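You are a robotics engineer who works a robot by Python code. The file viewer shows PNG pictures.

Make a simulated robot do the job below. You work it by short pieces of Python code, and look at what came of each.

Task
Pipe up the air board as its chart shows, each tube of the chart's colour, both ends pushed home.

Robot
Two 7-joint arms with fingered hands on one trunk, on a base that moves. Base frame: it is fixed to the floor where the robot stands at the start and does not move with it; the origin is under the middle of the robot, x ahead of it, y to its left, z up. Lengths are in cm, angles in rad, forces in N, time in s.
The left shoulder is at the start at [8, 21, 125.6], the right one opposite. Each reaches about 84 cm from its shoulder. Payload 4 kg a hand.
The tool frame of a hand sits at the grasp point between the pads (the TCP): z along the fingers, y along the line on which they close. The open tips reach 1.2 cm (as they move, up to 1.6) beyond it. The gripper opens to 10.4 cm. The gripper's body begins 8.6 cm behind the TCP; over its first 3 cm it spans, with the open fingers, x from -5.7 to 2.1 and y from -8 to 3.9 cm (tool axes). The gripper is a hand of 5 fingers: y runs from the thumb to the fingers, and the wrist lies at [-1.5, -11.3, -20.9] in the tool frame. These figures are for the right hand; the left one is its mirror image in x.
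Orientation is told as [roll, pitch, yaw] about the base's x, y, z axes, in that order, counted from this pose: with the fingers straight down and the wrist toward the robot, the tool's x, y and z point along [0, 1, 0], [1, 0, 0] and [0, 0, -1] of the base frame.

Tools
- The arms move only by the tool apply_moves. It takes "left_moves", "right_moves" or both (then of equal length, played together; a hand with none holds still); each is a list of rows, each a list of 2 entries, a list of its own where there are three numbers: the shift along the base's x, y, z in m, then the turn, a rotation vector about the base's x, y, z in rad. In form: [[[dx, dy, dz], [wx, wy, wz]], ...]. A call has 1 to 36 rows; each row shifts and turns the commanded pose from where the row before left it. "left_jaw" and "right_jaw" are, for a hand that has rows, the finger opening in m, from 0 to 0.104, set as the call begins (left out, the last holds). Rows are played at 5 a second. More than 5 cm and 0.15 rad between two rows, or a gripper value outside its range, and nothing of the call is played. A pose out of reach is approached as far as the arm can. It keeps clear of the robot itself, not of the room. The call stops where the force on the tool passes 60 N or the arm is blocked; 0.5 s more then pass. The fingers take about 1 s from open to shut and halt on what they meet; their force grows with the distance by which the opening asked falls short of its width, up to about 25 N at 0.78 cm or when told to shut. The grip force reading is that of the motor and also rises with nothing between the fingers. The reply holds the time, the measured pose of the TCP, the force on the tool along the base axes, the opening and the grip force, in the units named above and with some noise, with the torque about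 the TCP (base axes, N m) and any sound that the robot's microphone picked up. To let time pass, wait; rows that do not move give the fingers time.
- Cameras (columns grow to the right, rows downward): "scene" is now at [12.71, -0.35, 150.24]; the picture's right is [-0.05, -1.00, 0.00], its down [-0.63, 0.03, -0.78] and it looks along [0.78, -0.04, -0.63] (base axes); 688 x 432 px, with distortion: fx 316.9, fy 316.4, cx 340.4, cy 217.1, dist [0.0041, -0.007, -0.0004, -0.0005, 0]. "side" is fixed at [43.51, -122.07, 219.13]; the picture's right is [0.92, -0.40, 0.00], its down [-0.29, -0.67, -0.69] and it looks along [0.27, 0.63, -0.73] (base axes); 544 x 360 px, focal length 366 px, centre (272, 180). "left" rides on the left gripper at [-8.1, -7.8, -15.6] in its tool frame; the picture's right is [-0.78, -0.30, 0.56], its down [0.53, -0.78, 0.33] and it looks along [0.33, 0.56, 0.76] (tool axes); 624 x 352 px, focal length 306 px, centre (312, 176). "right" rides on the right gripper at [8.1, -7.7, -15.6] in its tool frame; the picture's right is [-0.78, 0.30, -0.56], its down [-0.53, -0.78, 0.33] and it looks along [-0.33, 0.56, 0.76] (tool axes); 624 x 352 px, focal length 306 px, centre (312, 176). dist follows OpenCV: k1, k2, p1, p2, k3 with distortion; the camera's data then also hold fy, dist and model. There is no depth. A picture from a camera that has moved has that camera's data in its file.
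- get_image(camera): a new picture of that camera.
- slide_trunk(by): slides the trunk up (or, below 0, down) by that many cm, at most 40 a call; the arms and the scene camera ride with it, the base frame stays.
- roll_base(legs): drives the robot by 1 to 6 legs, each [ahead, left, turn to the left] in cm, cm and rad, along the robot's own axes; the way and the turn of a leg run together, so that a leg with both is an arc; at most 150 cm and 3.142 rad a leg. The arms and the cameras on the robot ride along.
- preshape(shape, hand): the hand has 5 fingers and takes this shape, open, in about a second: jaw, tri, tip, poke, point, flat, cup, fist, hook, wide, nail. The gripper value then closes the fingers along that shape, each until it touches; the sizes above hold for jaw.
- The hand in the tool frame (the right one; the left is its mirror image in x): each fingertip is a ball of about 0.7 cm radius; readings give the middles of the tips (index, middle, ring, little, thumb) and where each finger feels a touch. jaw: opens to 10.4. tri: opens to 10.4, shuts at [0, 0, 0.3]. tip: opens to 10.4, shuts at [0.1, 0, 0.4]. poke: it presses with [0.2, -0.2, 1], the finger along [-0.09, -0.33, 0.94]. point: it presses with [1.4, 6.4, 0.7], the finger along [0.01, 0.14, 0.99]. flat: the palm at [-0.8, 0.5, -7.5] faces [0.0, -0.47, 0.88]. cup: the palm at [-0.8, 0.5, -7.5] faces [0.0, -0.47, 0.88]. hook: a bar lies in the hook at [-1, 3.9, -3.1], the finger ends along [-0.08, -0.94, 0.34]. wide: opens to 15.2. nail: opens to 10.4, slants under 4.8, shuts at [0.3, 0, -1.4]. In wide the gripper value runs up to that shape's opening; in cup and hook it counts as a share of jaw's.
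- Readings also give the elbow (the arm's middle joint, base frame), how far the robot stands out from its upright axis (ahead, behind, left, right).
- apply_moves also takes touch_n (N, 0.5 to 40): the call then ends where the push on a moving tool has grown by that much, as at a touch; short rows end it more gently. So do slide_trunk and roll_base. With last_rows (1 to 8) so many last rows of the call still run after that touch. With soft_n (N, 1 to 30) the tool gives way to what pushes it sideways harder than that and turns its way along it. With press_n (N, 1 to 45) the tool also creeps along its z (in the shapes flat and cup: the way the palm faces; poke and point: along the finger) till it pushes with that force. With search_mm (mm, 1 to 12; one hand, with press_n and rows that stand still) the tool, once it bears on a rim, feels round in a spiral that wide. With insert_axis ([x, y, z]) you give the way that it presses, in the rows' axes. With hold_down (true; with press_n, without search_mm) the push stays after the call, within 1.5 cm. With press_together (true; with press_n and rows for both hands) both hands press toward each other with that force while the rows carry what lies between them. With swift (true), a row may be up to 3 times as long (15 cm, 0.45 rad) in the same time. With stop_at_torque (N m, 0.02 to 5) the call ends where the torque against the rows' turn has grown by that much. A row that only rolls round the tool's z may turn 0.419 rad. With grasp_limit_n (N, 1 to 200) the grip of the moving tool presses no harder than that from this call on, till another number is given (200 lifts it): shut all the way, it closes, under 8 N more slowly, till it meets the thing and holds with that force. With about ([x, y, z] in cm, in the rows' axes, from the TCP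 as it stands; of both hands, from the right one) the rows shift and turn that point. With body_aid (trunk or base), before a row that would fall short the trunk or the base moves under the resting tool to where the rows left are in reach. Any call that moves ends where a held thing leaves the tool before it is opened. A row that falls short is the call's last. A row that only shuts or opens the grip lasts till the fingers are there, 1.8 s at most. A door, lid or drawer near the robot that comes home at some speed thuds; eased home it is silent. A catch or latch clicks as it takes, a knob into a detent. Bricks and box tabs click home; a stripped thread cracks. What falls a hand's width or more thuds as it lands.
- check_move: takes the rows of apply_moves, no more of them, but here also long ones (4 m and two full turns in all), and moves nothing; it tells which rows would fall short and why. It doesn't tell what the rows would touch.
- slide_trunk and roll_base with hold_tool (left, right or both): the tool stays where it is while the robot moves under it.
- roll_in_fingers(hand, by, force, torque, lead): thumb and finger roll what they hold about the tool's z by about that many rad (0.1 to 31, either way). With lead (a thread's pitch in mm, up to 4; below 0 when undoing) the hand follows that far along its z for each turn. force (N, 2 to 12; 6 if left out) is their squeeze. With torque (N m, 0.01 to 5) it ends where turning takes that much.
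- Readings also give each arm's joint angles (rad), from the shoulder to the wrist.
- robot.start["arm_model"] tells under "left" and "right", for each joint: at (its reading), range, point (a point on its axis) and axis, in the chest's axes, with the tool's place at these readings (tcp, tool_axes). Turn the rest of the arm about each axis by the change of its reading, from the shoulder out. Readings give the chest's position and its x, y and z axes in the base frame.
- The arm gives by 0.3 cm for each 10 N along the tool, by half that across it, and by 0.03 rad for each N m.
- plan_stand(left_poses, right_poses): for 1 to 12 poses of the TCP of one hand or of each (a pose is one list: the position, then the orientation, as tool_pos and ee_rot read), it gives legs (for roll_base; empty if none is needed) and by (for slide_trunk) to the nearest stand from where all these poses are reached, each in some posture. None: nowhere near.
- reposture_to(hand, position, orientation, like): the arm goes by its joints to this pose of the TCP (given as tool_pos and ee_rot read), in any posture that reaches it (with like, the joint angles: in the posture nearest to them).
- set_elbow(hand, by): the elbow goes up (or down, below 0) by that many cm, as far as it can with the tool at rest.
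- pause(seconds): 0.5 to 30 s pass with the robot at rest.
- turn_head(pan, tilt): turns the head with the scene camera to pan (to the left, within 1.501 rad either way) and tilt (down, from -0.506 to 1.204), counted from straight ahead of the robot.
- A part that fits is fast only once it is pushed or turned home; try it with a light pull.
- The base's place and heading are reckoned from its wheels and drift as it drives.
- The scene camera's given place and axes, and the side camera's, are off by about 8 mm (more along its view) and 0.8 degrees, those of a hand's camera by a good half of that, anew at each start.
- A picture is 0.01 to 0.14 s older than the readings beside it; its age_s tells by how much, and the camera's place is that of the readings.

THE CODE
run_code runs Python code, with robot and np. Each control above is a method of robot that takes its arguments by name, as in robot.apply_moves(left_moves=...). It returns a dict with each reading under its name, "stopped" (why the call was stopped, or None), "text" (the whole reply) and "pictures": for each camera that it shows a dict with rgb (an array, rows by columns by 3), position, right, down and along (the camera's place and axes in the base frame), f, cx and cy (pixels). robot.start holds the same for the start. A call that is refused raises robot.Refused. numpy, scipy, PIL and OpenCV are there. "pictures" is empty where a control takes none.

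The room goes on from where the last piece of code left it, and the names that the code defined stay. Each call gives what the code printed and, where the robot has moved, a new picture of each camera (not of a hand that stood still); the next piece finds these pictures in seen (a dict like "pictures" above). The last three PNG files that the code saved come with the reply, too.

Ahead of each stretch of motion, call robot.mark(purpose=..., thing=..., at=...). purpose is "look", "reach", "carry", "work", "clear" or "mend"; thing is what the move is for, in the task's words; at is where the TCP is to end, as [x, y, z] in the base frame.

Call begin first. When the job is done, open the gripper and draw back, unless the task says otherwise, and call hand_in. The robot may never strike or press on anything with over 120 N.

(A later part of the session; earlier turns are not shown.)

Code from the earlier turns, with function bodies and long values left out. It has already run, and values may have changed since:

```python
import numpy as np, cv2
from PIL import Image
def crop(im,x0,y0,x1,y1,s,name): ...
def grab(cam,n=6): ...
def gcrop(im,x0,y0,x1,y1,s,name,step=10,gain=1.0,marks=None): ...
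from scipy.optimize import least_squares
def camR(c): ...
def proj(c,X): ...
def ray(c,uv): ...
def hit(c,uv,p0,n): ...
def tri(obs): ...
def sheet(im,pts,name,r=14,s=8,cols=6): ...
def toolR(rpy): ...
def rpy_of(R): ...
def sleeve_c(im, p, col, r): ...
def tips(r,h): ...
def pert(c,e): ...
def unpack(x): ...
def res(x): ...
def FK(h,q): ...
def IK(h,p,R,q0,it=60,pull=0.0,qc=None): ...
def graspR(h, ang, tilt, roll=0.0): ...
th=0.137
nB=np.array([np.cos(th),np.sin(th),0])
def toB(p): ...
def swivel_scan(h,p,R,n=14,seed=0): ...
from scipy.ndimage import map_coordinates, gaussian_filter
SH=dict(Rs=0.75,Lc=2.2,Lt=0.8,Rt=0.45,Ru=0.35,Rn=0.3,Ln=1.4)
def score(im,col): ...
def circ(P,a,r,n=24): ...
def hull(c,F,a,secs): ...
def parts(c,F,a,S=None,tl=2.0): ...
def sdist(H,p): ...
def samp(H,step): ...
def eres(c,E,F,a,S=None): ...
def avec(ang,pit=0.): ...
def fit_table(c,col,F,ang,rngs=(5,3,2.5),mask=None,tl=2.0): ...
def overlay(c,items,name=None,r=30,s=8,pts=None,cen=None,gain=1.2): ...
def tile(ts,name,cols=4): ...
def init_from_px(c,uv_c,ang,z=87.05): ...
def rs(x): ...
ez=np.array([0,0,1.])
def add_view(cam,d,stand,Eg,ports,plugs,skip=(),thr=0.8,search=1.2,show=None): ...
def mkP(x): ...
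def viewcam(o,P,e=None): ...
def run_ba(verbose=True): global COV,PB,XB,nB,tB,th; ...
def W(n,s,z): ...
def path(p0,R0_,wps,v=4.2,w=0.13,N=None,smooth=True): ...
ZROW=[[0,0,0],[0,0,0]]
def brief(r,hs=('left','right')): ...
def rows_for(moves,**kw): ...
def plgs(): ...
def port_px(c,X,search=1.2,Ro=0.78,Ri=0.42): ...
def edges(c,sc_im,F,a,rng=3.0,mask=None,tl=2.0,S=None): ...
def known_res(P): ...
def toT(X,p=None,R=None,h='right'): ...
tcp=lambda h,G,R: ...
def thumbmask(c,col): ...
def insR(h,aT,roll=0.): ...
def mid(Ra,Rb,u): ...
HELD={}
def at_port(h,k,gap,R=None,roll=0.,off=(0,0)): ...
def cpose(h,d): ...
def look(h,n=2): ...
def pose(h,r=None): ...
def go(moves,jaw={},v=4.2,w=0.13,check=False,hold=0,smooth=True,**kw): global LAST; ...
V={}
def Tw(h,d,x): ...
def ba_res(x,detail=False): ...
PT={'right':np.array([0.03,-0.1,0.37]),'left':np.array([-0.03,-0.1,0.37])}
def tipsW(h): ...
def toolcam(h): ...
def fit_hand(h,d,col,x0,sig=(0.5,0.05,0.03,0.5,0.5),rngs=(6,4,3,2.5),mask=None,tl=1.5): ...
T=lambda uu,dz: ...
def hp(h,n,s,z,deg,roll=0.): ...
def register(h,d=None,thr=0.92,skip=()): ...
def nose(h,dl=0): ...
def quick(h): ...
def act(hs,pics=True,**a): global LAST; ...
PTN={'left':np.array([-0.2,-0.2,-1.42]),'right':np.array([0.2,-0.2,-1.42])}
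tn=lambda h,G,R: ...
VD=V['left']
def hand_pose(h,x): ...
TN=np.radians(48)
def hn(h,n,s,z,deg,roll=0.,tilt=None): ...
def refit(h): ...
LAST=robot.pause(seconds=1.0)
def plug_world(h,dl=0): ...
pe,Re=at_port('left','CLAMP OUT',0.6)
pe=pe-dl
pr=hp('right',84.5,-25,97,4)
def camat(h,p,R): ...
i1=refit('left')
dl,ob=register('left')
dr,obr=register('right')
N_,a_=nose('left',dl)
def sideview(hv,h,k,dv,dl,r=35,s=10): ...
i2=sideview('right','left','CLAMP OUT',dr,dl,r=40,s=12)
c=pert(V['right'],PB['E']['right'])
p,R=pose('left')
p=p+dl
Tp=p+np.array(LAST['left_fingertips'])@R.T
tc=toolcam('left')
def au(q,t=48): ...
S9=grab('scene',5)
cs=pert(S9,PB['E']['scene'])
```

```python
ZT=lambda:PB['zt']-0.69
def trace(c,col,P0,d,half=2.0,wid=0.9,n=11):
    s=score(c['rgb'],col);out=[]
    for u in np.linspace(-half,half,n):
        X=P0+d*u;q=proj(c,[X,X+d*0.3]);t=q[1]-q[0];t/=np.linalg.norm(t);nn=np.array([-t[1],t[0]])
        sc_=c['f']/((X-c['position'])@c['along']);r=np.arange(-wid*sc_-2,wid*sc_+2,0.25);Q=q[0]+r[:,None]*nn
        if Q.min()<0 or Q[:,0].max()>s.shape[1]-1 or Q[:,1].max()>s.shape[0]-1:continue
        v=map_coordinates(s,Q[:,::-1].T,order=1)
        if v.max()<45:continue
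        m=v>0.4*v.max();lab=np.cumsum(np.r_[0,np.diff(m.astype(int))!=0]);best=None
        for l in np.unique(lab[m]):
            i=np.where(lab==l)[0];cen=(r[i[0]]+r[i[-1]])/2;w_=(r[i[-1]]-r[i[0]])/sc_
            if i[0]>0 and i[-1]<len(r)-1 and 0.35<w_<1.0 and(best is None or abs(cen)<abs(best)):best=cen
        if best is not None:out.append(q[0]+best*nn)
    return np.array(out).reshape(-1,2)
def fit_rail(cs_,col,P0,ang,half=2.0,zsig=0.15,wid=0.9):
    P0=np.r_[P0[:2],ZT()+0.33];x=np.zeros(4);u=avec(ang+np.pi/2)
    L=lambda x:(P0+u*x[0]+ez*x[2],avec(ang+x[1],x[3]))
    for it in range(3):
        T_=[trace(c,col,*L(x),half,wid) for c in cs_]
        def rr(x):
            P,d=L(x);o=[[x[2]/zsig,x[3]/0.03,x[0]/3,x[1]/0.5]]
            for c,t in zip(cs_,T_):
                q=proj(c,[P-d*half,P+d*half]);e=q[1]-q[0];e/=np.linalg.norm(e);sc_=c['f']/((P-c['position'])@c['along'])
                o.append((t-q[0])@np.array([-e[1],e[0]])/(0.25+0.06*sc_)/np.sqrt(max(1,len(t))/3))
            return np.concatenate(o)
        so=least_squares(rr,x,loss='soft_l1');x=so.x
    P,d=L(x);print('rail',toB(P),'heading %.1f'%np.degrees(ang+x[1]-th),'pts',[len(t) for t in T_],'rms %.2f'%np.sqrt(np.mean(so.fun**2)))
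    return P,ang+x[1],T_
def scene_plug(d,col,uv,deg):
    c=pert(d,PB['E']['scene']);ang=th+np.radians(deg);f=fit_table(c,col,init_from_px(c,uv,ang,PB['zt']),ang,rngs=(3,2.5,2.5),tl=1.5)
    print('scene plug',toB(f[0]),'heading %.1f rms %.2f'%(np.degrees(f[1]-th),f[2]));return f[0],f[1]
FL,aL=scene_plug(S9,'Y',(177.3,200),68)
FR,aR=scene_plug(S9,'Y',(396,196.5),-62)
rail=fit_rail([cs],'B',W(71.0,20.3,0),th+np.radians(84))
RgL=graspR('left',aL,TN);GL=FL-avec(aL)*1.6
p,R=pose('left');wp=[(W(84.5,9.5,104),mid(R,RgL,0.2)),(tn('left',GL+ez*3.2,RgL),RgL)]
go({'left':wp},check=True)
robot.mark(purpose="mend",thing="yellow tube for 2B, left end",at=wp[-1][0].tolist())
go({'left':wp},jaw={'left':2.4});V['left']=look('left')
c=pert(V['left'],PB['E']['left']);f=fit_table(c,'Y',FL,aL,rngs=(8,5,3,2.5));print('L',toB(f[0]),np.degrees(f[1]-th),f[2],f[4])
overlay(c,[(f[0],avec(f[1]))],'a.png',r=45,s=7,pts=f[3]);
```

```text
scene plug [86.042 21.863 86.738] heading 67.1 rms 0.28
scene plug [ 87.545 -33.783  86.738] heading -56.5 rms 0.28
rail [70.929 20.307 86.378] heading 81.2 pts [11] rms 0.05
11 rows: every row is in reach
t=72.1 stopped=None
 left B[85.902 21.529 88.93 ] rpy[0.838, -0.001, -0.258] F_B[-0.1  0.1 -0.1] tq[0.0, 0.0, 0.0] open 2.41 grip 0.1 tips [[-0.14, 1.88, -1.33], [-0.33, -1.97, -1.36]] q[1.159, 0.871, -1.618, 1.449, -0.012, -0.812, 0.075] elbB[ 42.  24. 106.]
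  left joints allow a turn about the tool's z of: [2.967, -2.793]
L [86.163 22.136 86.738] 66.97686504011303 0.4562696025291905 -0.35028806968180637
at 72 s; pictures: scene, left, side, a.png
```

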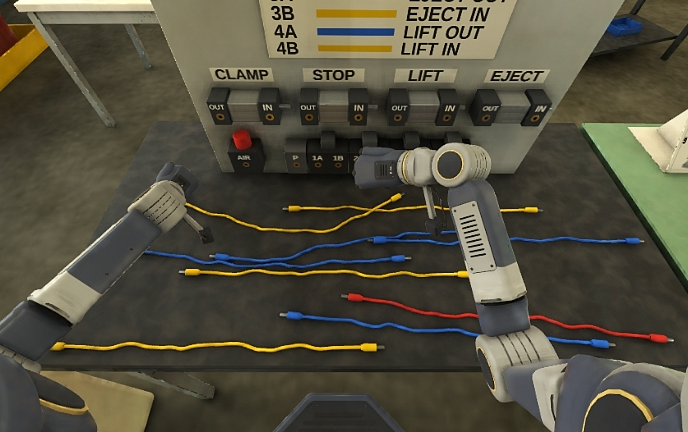

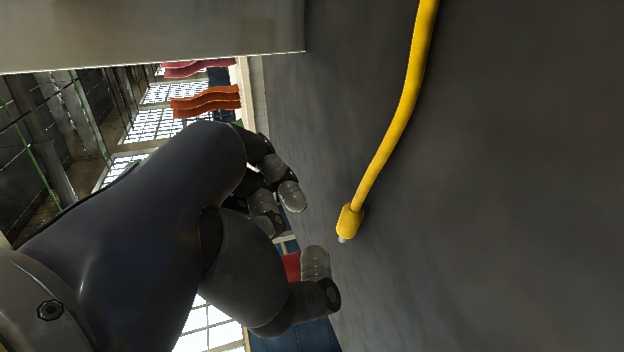

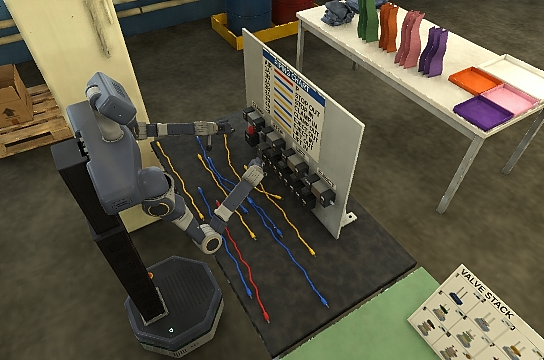

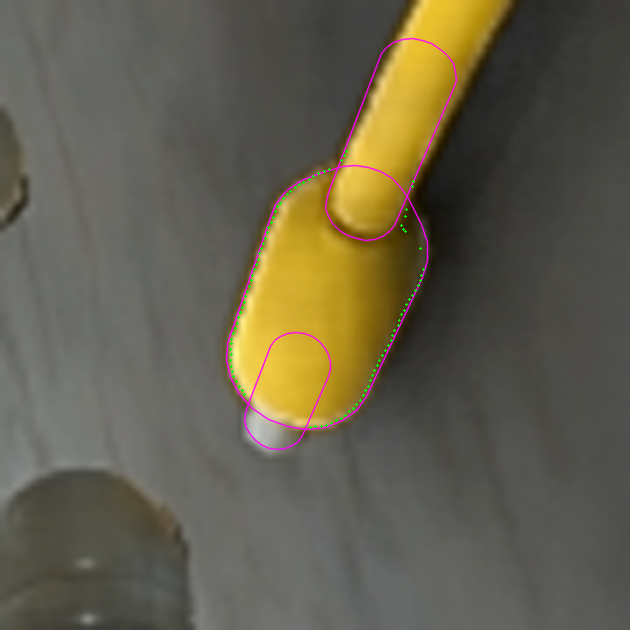

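```python
FL=(FL+f[0])/2;RgL=graspR('left',aL,TN);GL=FL-avec(aL)*1.6
PTN['left']=np.array([-0.25,-0.12,-1.42])
robot.mark(purpose="mend",thing="yellow tube for 2B, left end",at=tn('left',GL,RgL).tolist())
go({'left':[(tn('left',GL+ez*1.2,RgL),RgL),(tn('left',GL-ez*0.6,RgL),RgL)]},v=0.5,touch_n=3)
act(['left'],left_moves=[ZROW]*3,left_jaw=0.0,press_n=2.5,insert_axis=[0,0,-1],grasp_limit_n=7)
HELD['left']=dict(x=np.array([TN,0,-0.17,0.15,1.6]),col='Y');i1=refit('left');pT=pose('left');zTouch=LAST['left_tool_pos'][2]
Rr=graspR('left',rail[1],TN);Pr=np.r_[rail[0][:2],PB['zt']]
wp=[(pT[0]+ez*1.5,pT[1]),(tn('left',Pr+ez*1.8,Rr),Rr)]
robot.mark(purpose="mend",thing="yellow tube end, to seat it deeper over a neighbouring tube",at=wp[-1][0].tolist())
go({'left':wp},v=2.0,w=0.08);i2=refit('left')
c=pert(V['left'],PB['E']['left'])
rail2=fit_rail([cs,c],'B',rail[0]-avec(rail[1])*1.5,rail[1])
F,a=plug_world('left');print('plug',toB(F-a*1.6),np.degrees(np.arctan2(a[1],a[0])-th),'pitch',np.degrees(np.arcsin(a[2])))
i3=overlay(c,[plug_world('left')],r=70,s=4,pts=proj(c,[rail[0]+avec(rail[1])*u for u in np.arange(-5,3.1,.5)]),gain=1.5)
tile([i1,i2,i3],'a.png')
```

```text
t=74.4 stopped=stopped in row 9 (left hand): the force on the tool changed by as much as was asked; the commanded pose now lies on the row's line, as far along as the tool got
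 left B[86.331 21.348 86.09 ] rpy[0.839, 0.002, -0.261] F_B[-0.   0.5  0.5] tq[0.0, 0.0, 0.0] open 2.43 grip 0.1 tips [[-0.14, 1.88, -1.33], [-0.27, -2.01, -1.48]] q[1.134, 0.817, -1.614, 1.365, -0.089, -0.747, 0.106] elbB[ 42.  23. 105.]
  left joints allow a turn about the tool's z of: [2.443, -2.443]
  stopped in row 9 (left hand): the force on the tool changed by as much as was asked; the commanded pose now lies on the row's line, as far along as the tool got
t=76.4 stopped=None
 left B[86.159 21.342 86.09 ] rpy[0.839, 0.0, -0.261] F_B[0.1 0.2 2.4] tq[-0.01, 0.01, 0.0] open 0.92 grip 7.4 tips [[-0.41, 1.18, -1.41], [-0.26, -1.32, -1.6]] q[1.136, 0.813, -1.614, 1.365, -0.093, -0.747, 0.106] elbB[ 42.  22. 105.]
  left_mean force: [0.19, 0.68, 3.08]
  left_touch: [[-0.26, 0.59, -0.96], None, None, None, [-0.19, -0.8, -1.22]]
  right_mean force: [-0.1, -0.2, 0.42]
  left joints allow a turn about the tool's z of: [2.443, -2.443]
left in hand: tilt,yaw [48.4  0.1] y,off,front,edge [-0.17  0.15  1.83 -0.23] sd [1.2 2.3]
t=79.7 stopped=None
 left B[71.073 21.276 87.59 ] rpy[0.834, 0.0, -0.019] F_B[-0.2 -0.6 -0.4] tq[0.0, 0.02, 0.01] open 0.87 grip 3.4 tips [[-0.46, 0.97, -1.45], [-0.38, -1.46, -1.51]] q[1.696, 0.691, -2.032, 1.85, -0.349, -1.079, 0.239] elbB[ 31.  22. 103.]
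  left_touch: [[-0.44, 0.46, -1.26], None, None, None, [-0.37, -0.84, -1.44]]
  left joints allow a turn about the tool's z of: [4.014, -1.396]
left in hand: tilt,yaw [46.4  0.8] y,off,front,edge [-0.17  0.23  1.9  -0.36] sd [1.4 2.4]
rail [70.68  18.828 86.468] heading 81.0 pts [11, 9] rms 0.21
plug [70.722 20.512 88.248] 80.13934996044395 pitch 1.510860499893569
at 80 s; pictures: scene, left, side, a.png
```

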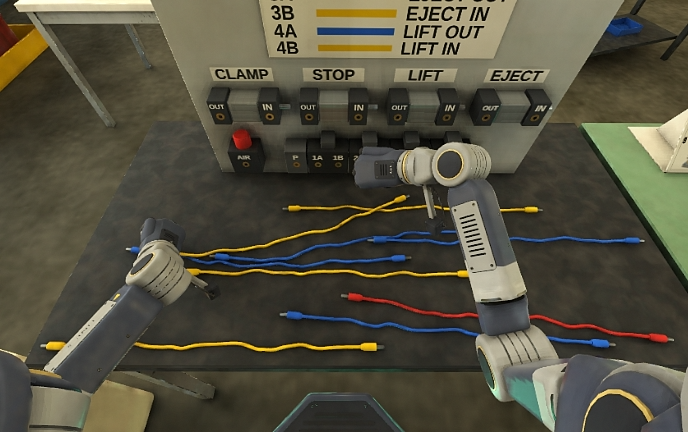

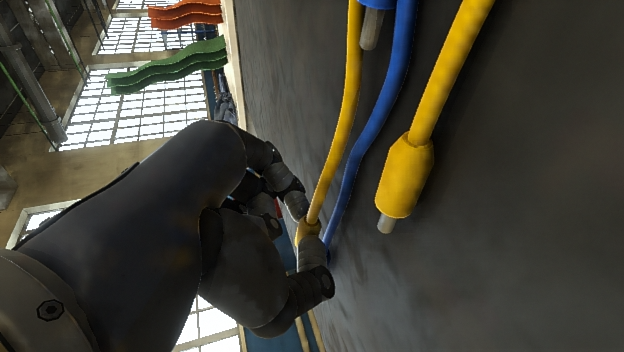

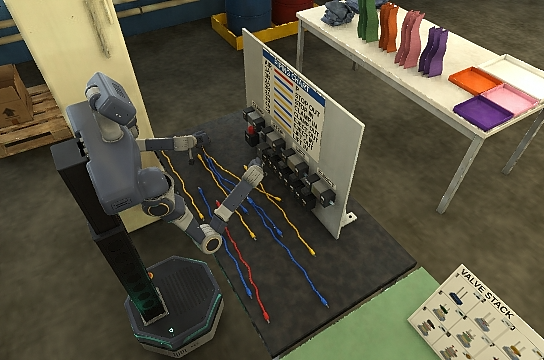

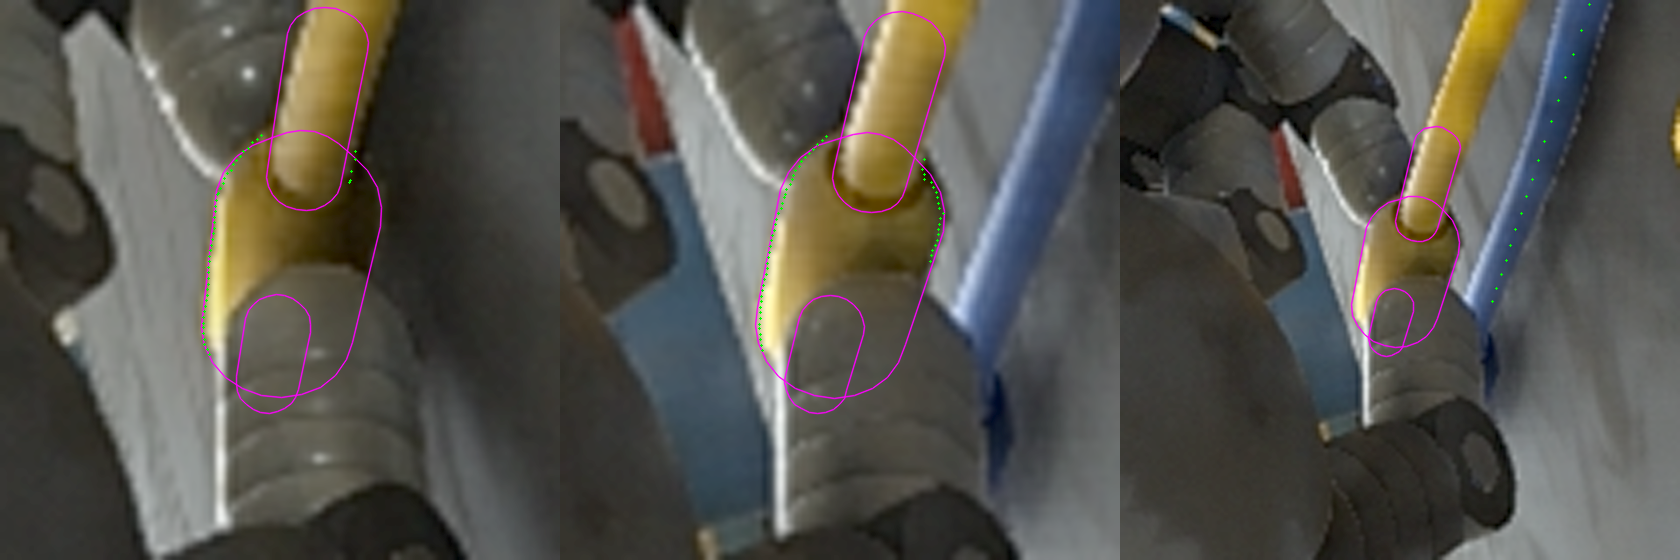

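```python
p,R=pose('left');dz=LAST['left_tool_pos'][2]-zTouch
robot.mark(purpose="mend",thing="yellow tube end, to seat it deeper over a neighbouring tube",at=(p-ez*dz).tolist())
go({'left':[(p+nB*0.2-ez*0.4,R),(p+nB*0.2-ez*(dz+0.1),R)]},v=0.3,touch_n=10,smooth=False);VA=V['left']
print('above touch level',LAST['left_tool_pos'][2]-zTouch)
HELD['left']['x'][3]=-0.2;i1=refit('left');tile([i1,gcrop(VA['rgb'],260,180,360,280,6,None,step=20,gain=1.5)],'a.png')
```

```text
t=81.6 stopped=None
 left B[71.415 21.339 86.41 ] rpy[0.835, -0.002, -0.018] F_B[-0.3 -0.6  4.4] tq[-0.04, 0.03, -0.02] open 0.82 grip 6.4 tips [[-0.26, 1.06, -1.35], [-0.04, -1.36, -1.48]] q[1.644, 0.726, -2.049, 1.799, -0.358, -1.07, 0.325] elbB[ 31.  23. 104.]
  left_touch: [[-0.09, 0.64, -0.96], None, None, None, [-0.03, -0.76, -1.27]]
  left joints allow a turn about the tool's z of: [4.014, -1.222]
above touch level 0.3199999999999932
left in hand: tilt,yaw [45.  -0.3] y,off,front,edge [-0.17  0.1   1.76 -0.89] sd [1.3 1.9]
at 82 s; pictures: scene, left, side, a.png
```

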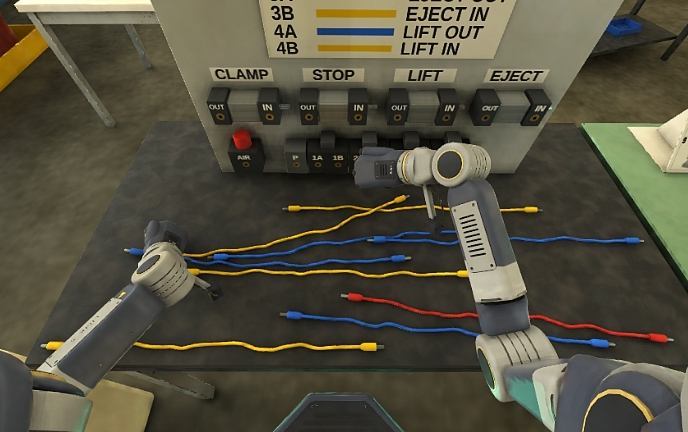

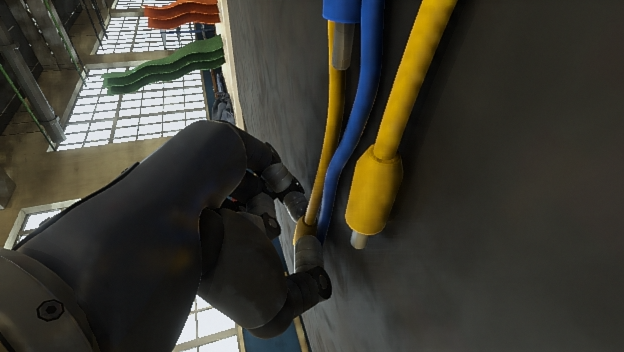

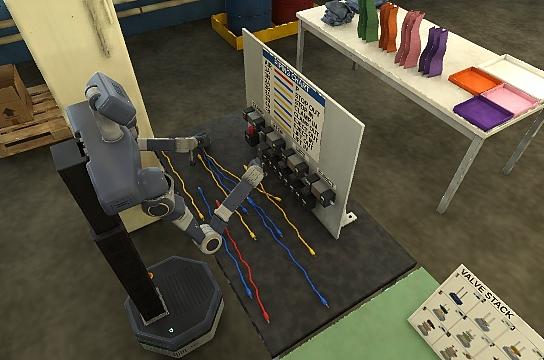

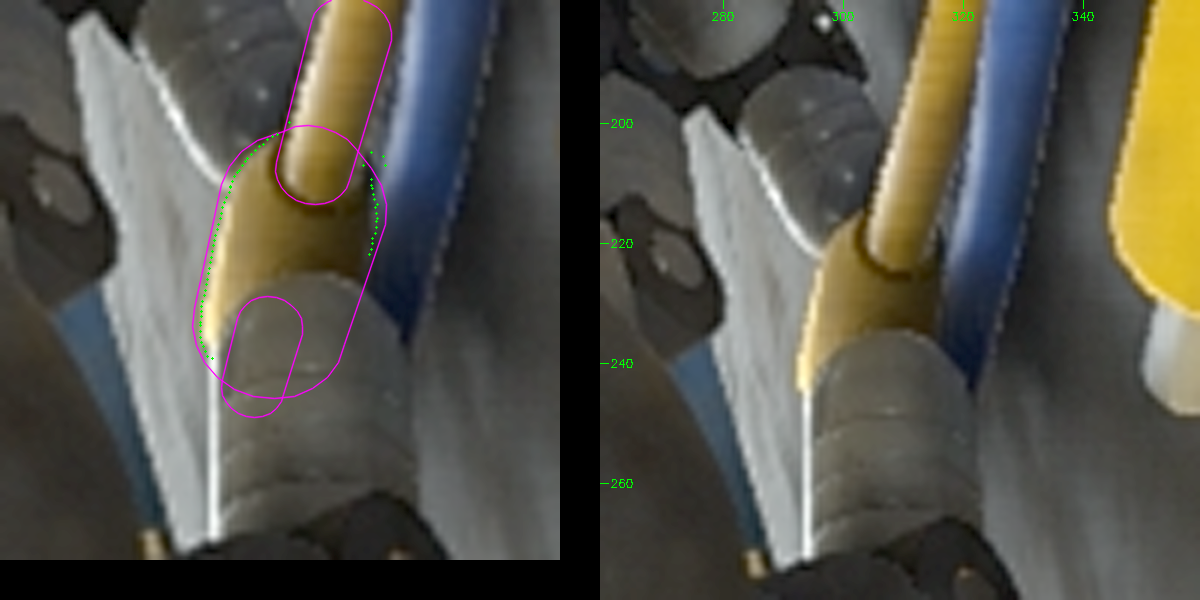

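```python
robot.mark(purpose="mend",thing="yellow tube end, to seat it deeper over a neighbouring tube",at=(pose('left')[0]-ez*0.3).tolist())
act(['left'],left_moves=[ZROW]*5,left_jaw=0.0145,press_n=2.5,insert_axis=[0,0,-1]);VB=V['left']
print('above touch level',LAST['left_tool_pos'][2]-zTouch)
HELD['left']['x'][3]=-0.3;i1=refit('left');tile([i1,gcrop(VB['rgb'],260,180,360,280,6,None,step=20,gain=1.5)],'a.png')
```

```text
t=83.2 stopped=None
 left B[71.582 21.376 86.3  ] rpy[0.835, -0.001, -0.019] F_B[1.1 0.5 3.2] tq[-0.02, 0.03, -0.01] open 1.59 grip 0.0 tips [[-0.3, 1.49, -1.45], [-0.31, -1.55, -1.41]] q[1.646, 0.728, -2.047, 1.803, -0.356, -1.072, 0.321] elbB[ 31.  23. 104.]
  left_mean force: [0.98, 0.57, 3.02]
  right_mean force: [0.09, -0.04, -0.01]
  left joints allow a turn about the tool's z of: [4.014, -1.222]
above touch level 0.20999999999999375
left in hand: tilt,yaw [15.5 -7.4] y,off,front,edge [-0.17 -0.02  1.56 -0.47] sd [3.9 3.9]
at 83 s; pictures: scene, left, side, a.png
```

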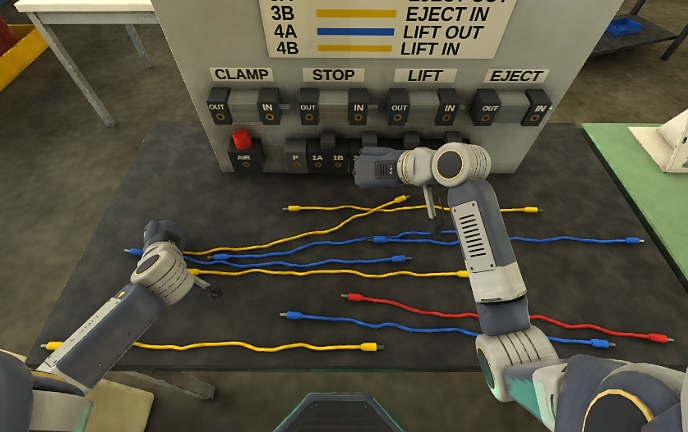

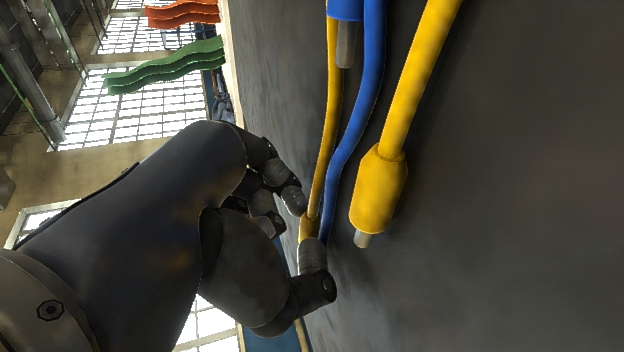

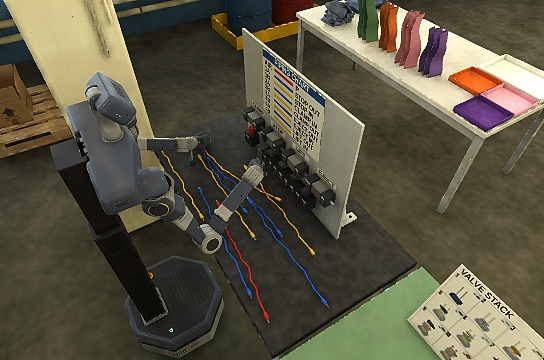

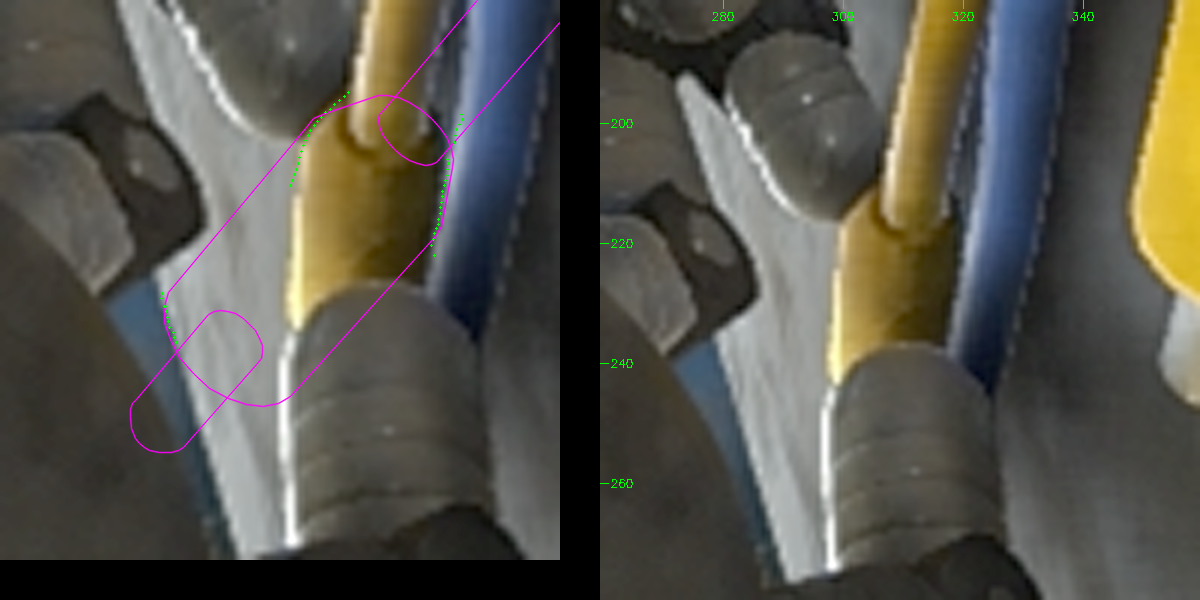

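```python
tc=toolcam('left');tc['rgb']=VD['rgb'];ts=[]
for t,d in[(10,5.6),(15,5.0),(22,4.3),(28,3.8),(-20,4.3)]:
    if t>0: it=hand_pose('left',[np.radians(t),0,-0.15,0.3,d])
    else:
        tt=np.radians(-t);a=np.array([-np.cos(tt),0,np.sin(tt)]);it=(np.array([-0.25,-0.15,-1.42])+0.3*np.array([np.sin(tt),0,np.cos(tt)])+a*d,a)
    ts.append(overlay(tc,[it],r=85,s=3,cen=(305,245),gain=1.5))
tile(ts,'a.png',3)
```

```text
at 83 s; pictures: a.png
```

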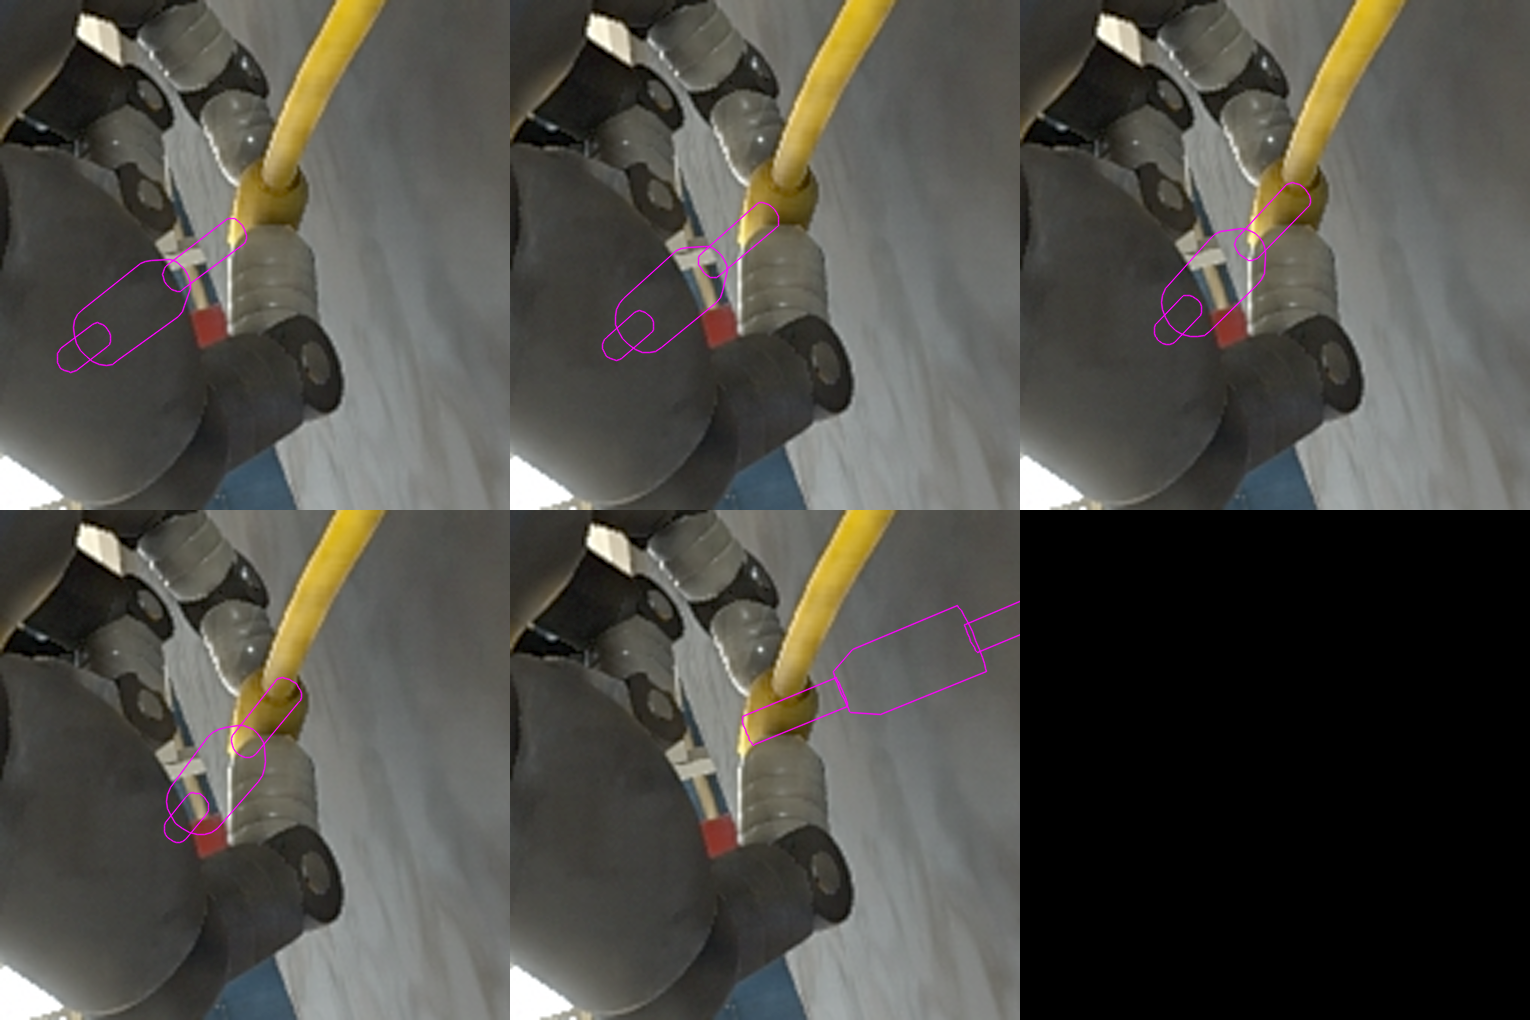

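```python
HELD.clear();TK=np.radians(25)
p,R=pose('left');G=p+R@PTN['left'];u=avec(rail[1]-np.pi/2)
R2=graspR('left',rail[1]-0.03,TK);G2=G+u*2.2-avec(rail[1])*1.9;G2[2]=PB['zt']+3.0
wp=[(p+ez*0.45,R),(p+ez*0.45+u*1.2,R),(p+ez*0.2+u*2.2,R),(p+ez*2.0+u*2.2,R),(tn('left',G2,R2),R2)]
go({'left':wp},check=True)
robot.mark(purpose="mend",thing="yellow tube for 2B, left end",at=wp[-1][0].tolist())
go({'left':wp},v=0.7,w=0.1,smooth=False,jaw={'left':2.0});V['left']=look('left')
c=pert(V['left'],PB['E']['left']);F0=np.r_[(G+u*2.2+avec(rail[1])*1.7)[:2],PB['zt']]
f=fit_table(c,'Y',F0,rail[1],rngs=(10,6,3,2.5));print('L',toB(f[0]),np.degrees(f[1]-th),f[2],f[4])
overlay(c,[(f[0],avec(f[1]))],'a.png',r=75,s=5,pts=f[3]);
```

```text
6 rows: every row is in reach
t=86.1 stopped=None
 left B[73.303 18.883 88.37 ] rpy[0.437, -0.004, -0.048] F_B[0.3 0.8 0.8] tq[0.01, 0.02, 0.0] open 1.96 grip 0.0 tips [[-0.23, 1.67, -1.27], [-0.33, -1.8, -1.45]] q[1.567, 0.815, -1.759, 1.831, 0.288, -1.023, 0.122] elbB[ 33.  24. 105.]
  left joints allow a turn about the tool's z of: [3.491, -3.665]
L [72.717 22.142 86.738] 89.31818543005531 1.2101495163447253 0.4048559153051273
at 86 s; pictures: scene, left, side, a.png
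```

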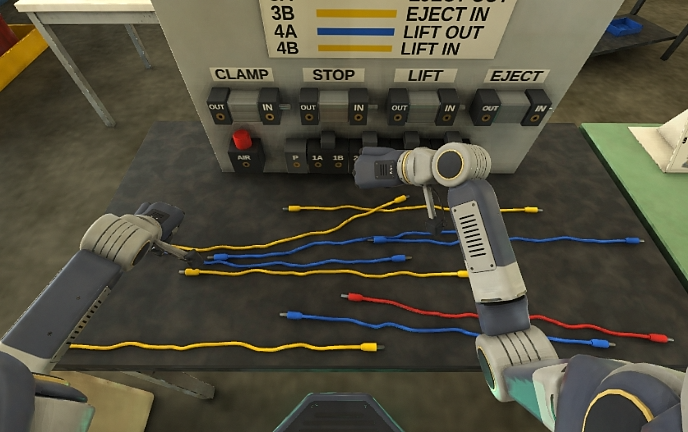

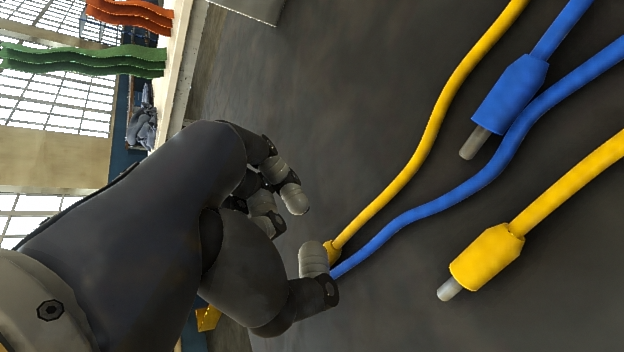

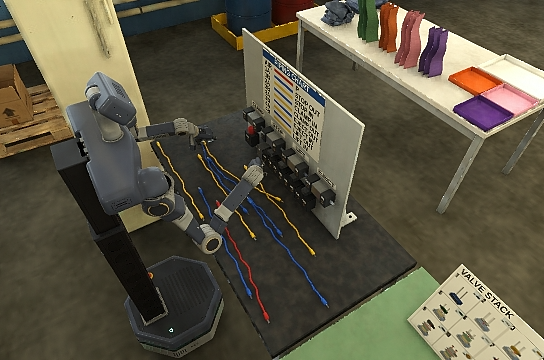

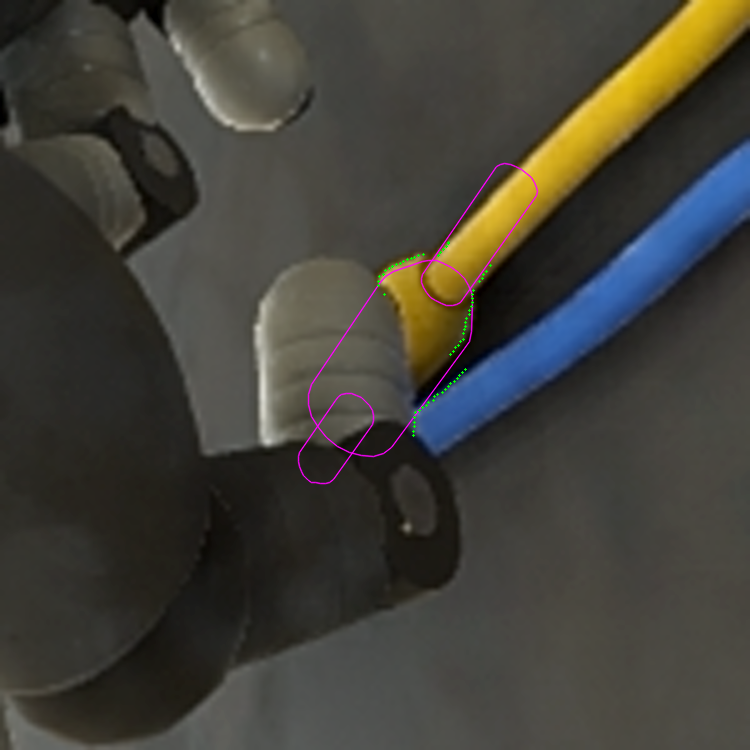

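```python
def score(im,col):
    a=im.astype(float)
    return np.maximum({'Y':(a[...,0]+a[...,1])/2-a[...,2],'B':a[...,2]-a[...,0],'R':a[...,0]-a[...,1]}[col],0)
ring=hit(c,(334.3,244.6),[0,0,PB['zt']],ez);nk=[hit(c,u,[0,0,PB['zt']-0.03*i],ez) for i,u in enumerate([(342,237),(352,226.5),(367,212.5)])]
print(toB(ring),[toB(q) for q in nk],'blue',[toB(hit(c,u,[0,0,ZT()+0.35],ez)) for u in[(335,272),(350,262),(365,251)]])
d=nk[0]-nk[2];aN=np.arctan2(d[1],d[0]);print(np.degrees(aN-th))
GN=ring-avec(aN)*0.9;RN=graspR('left',aN,TK);u=avec(aN-np.pi/2)
PTN['left']=np.array([-0.28,-0.1,-1.42])
robot.mark(purpose="mend",thing="yellow tube for 2B, left end",at=tn('left',GN,RN).tolist())
go({'left':[(tn('left',GN+ez*1.5+u*0.1,RN),RN),(tn('left',GN+ez*0.7+u*0.2,RN),RN),(tn('left',GN+ez*0.3+u*0.55,RN),RN),(tn('left',GN-ez*0.6+u*0.55,RN),RN)]},v=0.5,touch_n=3,jaw={'left':1.3},smooth=False)
VA=V['left'];print(tipsW('left'))
gcrop(VA['rgb'],250,170,390,300,6,'a.png',step=20,gain=1.5);
```

```text
[72.789 19.423 86.738] [array([72.625, 18.487, 86.738]), array([72.476, 17.35 , 86.708]), array([72.191, 15.847, 86.678])] blue [array([71.748, 20.935, 86.398]), array([71.299, 19.273, 86.398]), array([70.939, 17.751, 86.398])]
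80.6570806018793
t=88.2 stopped=stopped in row 8 (left hand): the force on the tool changed by as much as was asked; the commanded pose now lies on the row's line, as far along as the tool got
 left B[73.3   19.227 86.14 ] rpy[0.432, 0.001, -0.024] F_B[0.6 0.8 0.9] tq[-0.04, 0.03, -0.02] open 1.27 grip 0.1 tips [[-0.2, 1.36, -1.25], [-0.32, -1.55, -1.49]] q[1.585, 0.773, -1.789, 1.778, 0.237, -0.979, 0.134] elbB[ 32.  23. 104.]
  left joints allow a turn about the tool's z of: [3.491, -3.491]
  stopped in row 8 (left hand): the force on the tool changed by as much as was asked; the commanded pose now lies on the row's line, as far along as the tool got
[[74.366 18.272 87.168]
 [71.461 18.533 87.346]]
at 88 s; pictures: scene, left, side, a.png
```

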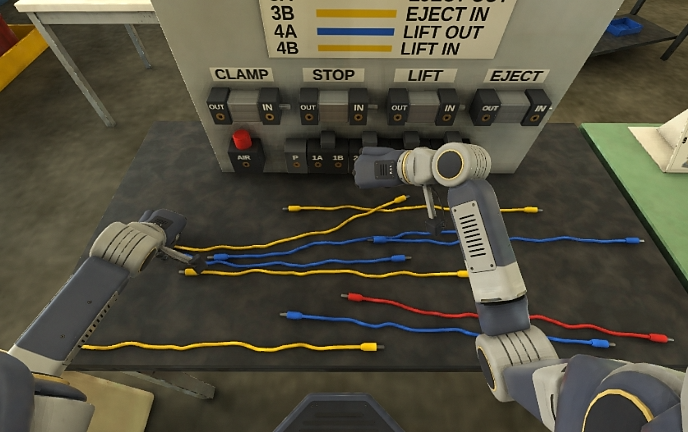

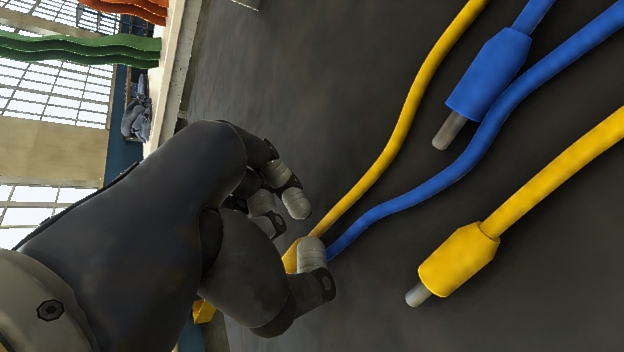

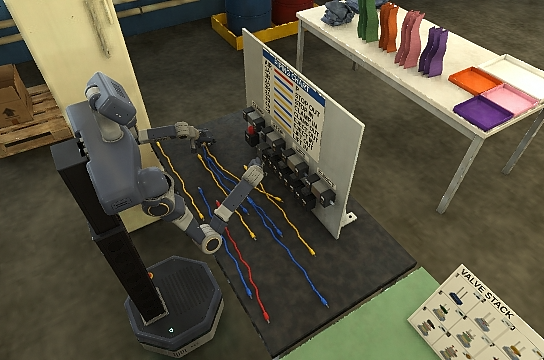

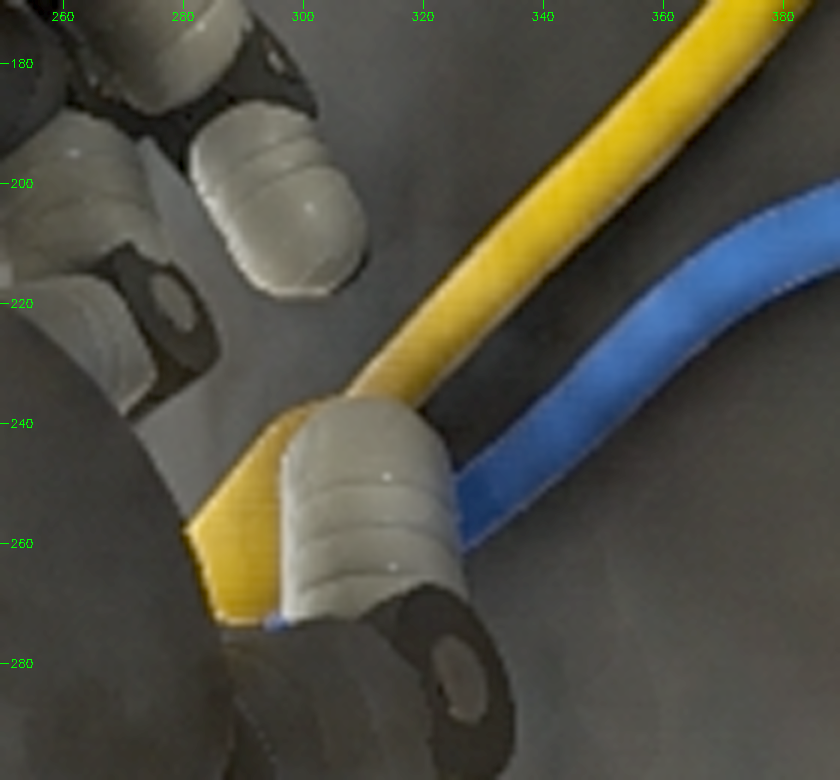

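```python
import inspect, time
print(SH,PTN,PT,TK,aN,GN,u)
dl=grab('left',4);dr=grab('right',4);ds=grab('scene',4)
Image.fromarray(cv2.resize(dl['rgb'],None,fx=2,fy=2,interpolation=cv2.INTER_CUBIC)).save('l.png')
Image.fromarray(cv2.resize(dr['rgb'],None,fx=2,fy=2,interpolation=cv2.INTER_CUBIC)).save('r.png')
Image.fromarray(cv2.resize(ds['rgb'],None,fx=2,fy=2,interpolation=cv2.INTER_CUBIC)).save('s.png')
```

```text
{'Rs': 0.69, 'Lc': 2.2, 'Lt': 0.52, 'Rt': 0.43, 'Ru': 0.3, 'Rn': 0.3, 'Ln': 1.4} {'left': array([-0.28, -0.1 , -1.42]), 'right': array([ 0.2 , -0.2 , -1.42])} {'right': array([ 0.03, -0.1 ,  0.37]), 'left': array([-0.03, -0.1 ,  0.37])} 0.4363323129985824 1.547056093058363 [69.365 28.444 86.738] [ 1.    -0.024  0.   ]
at 88 s; pictures: l.png, r.png, s.png
```

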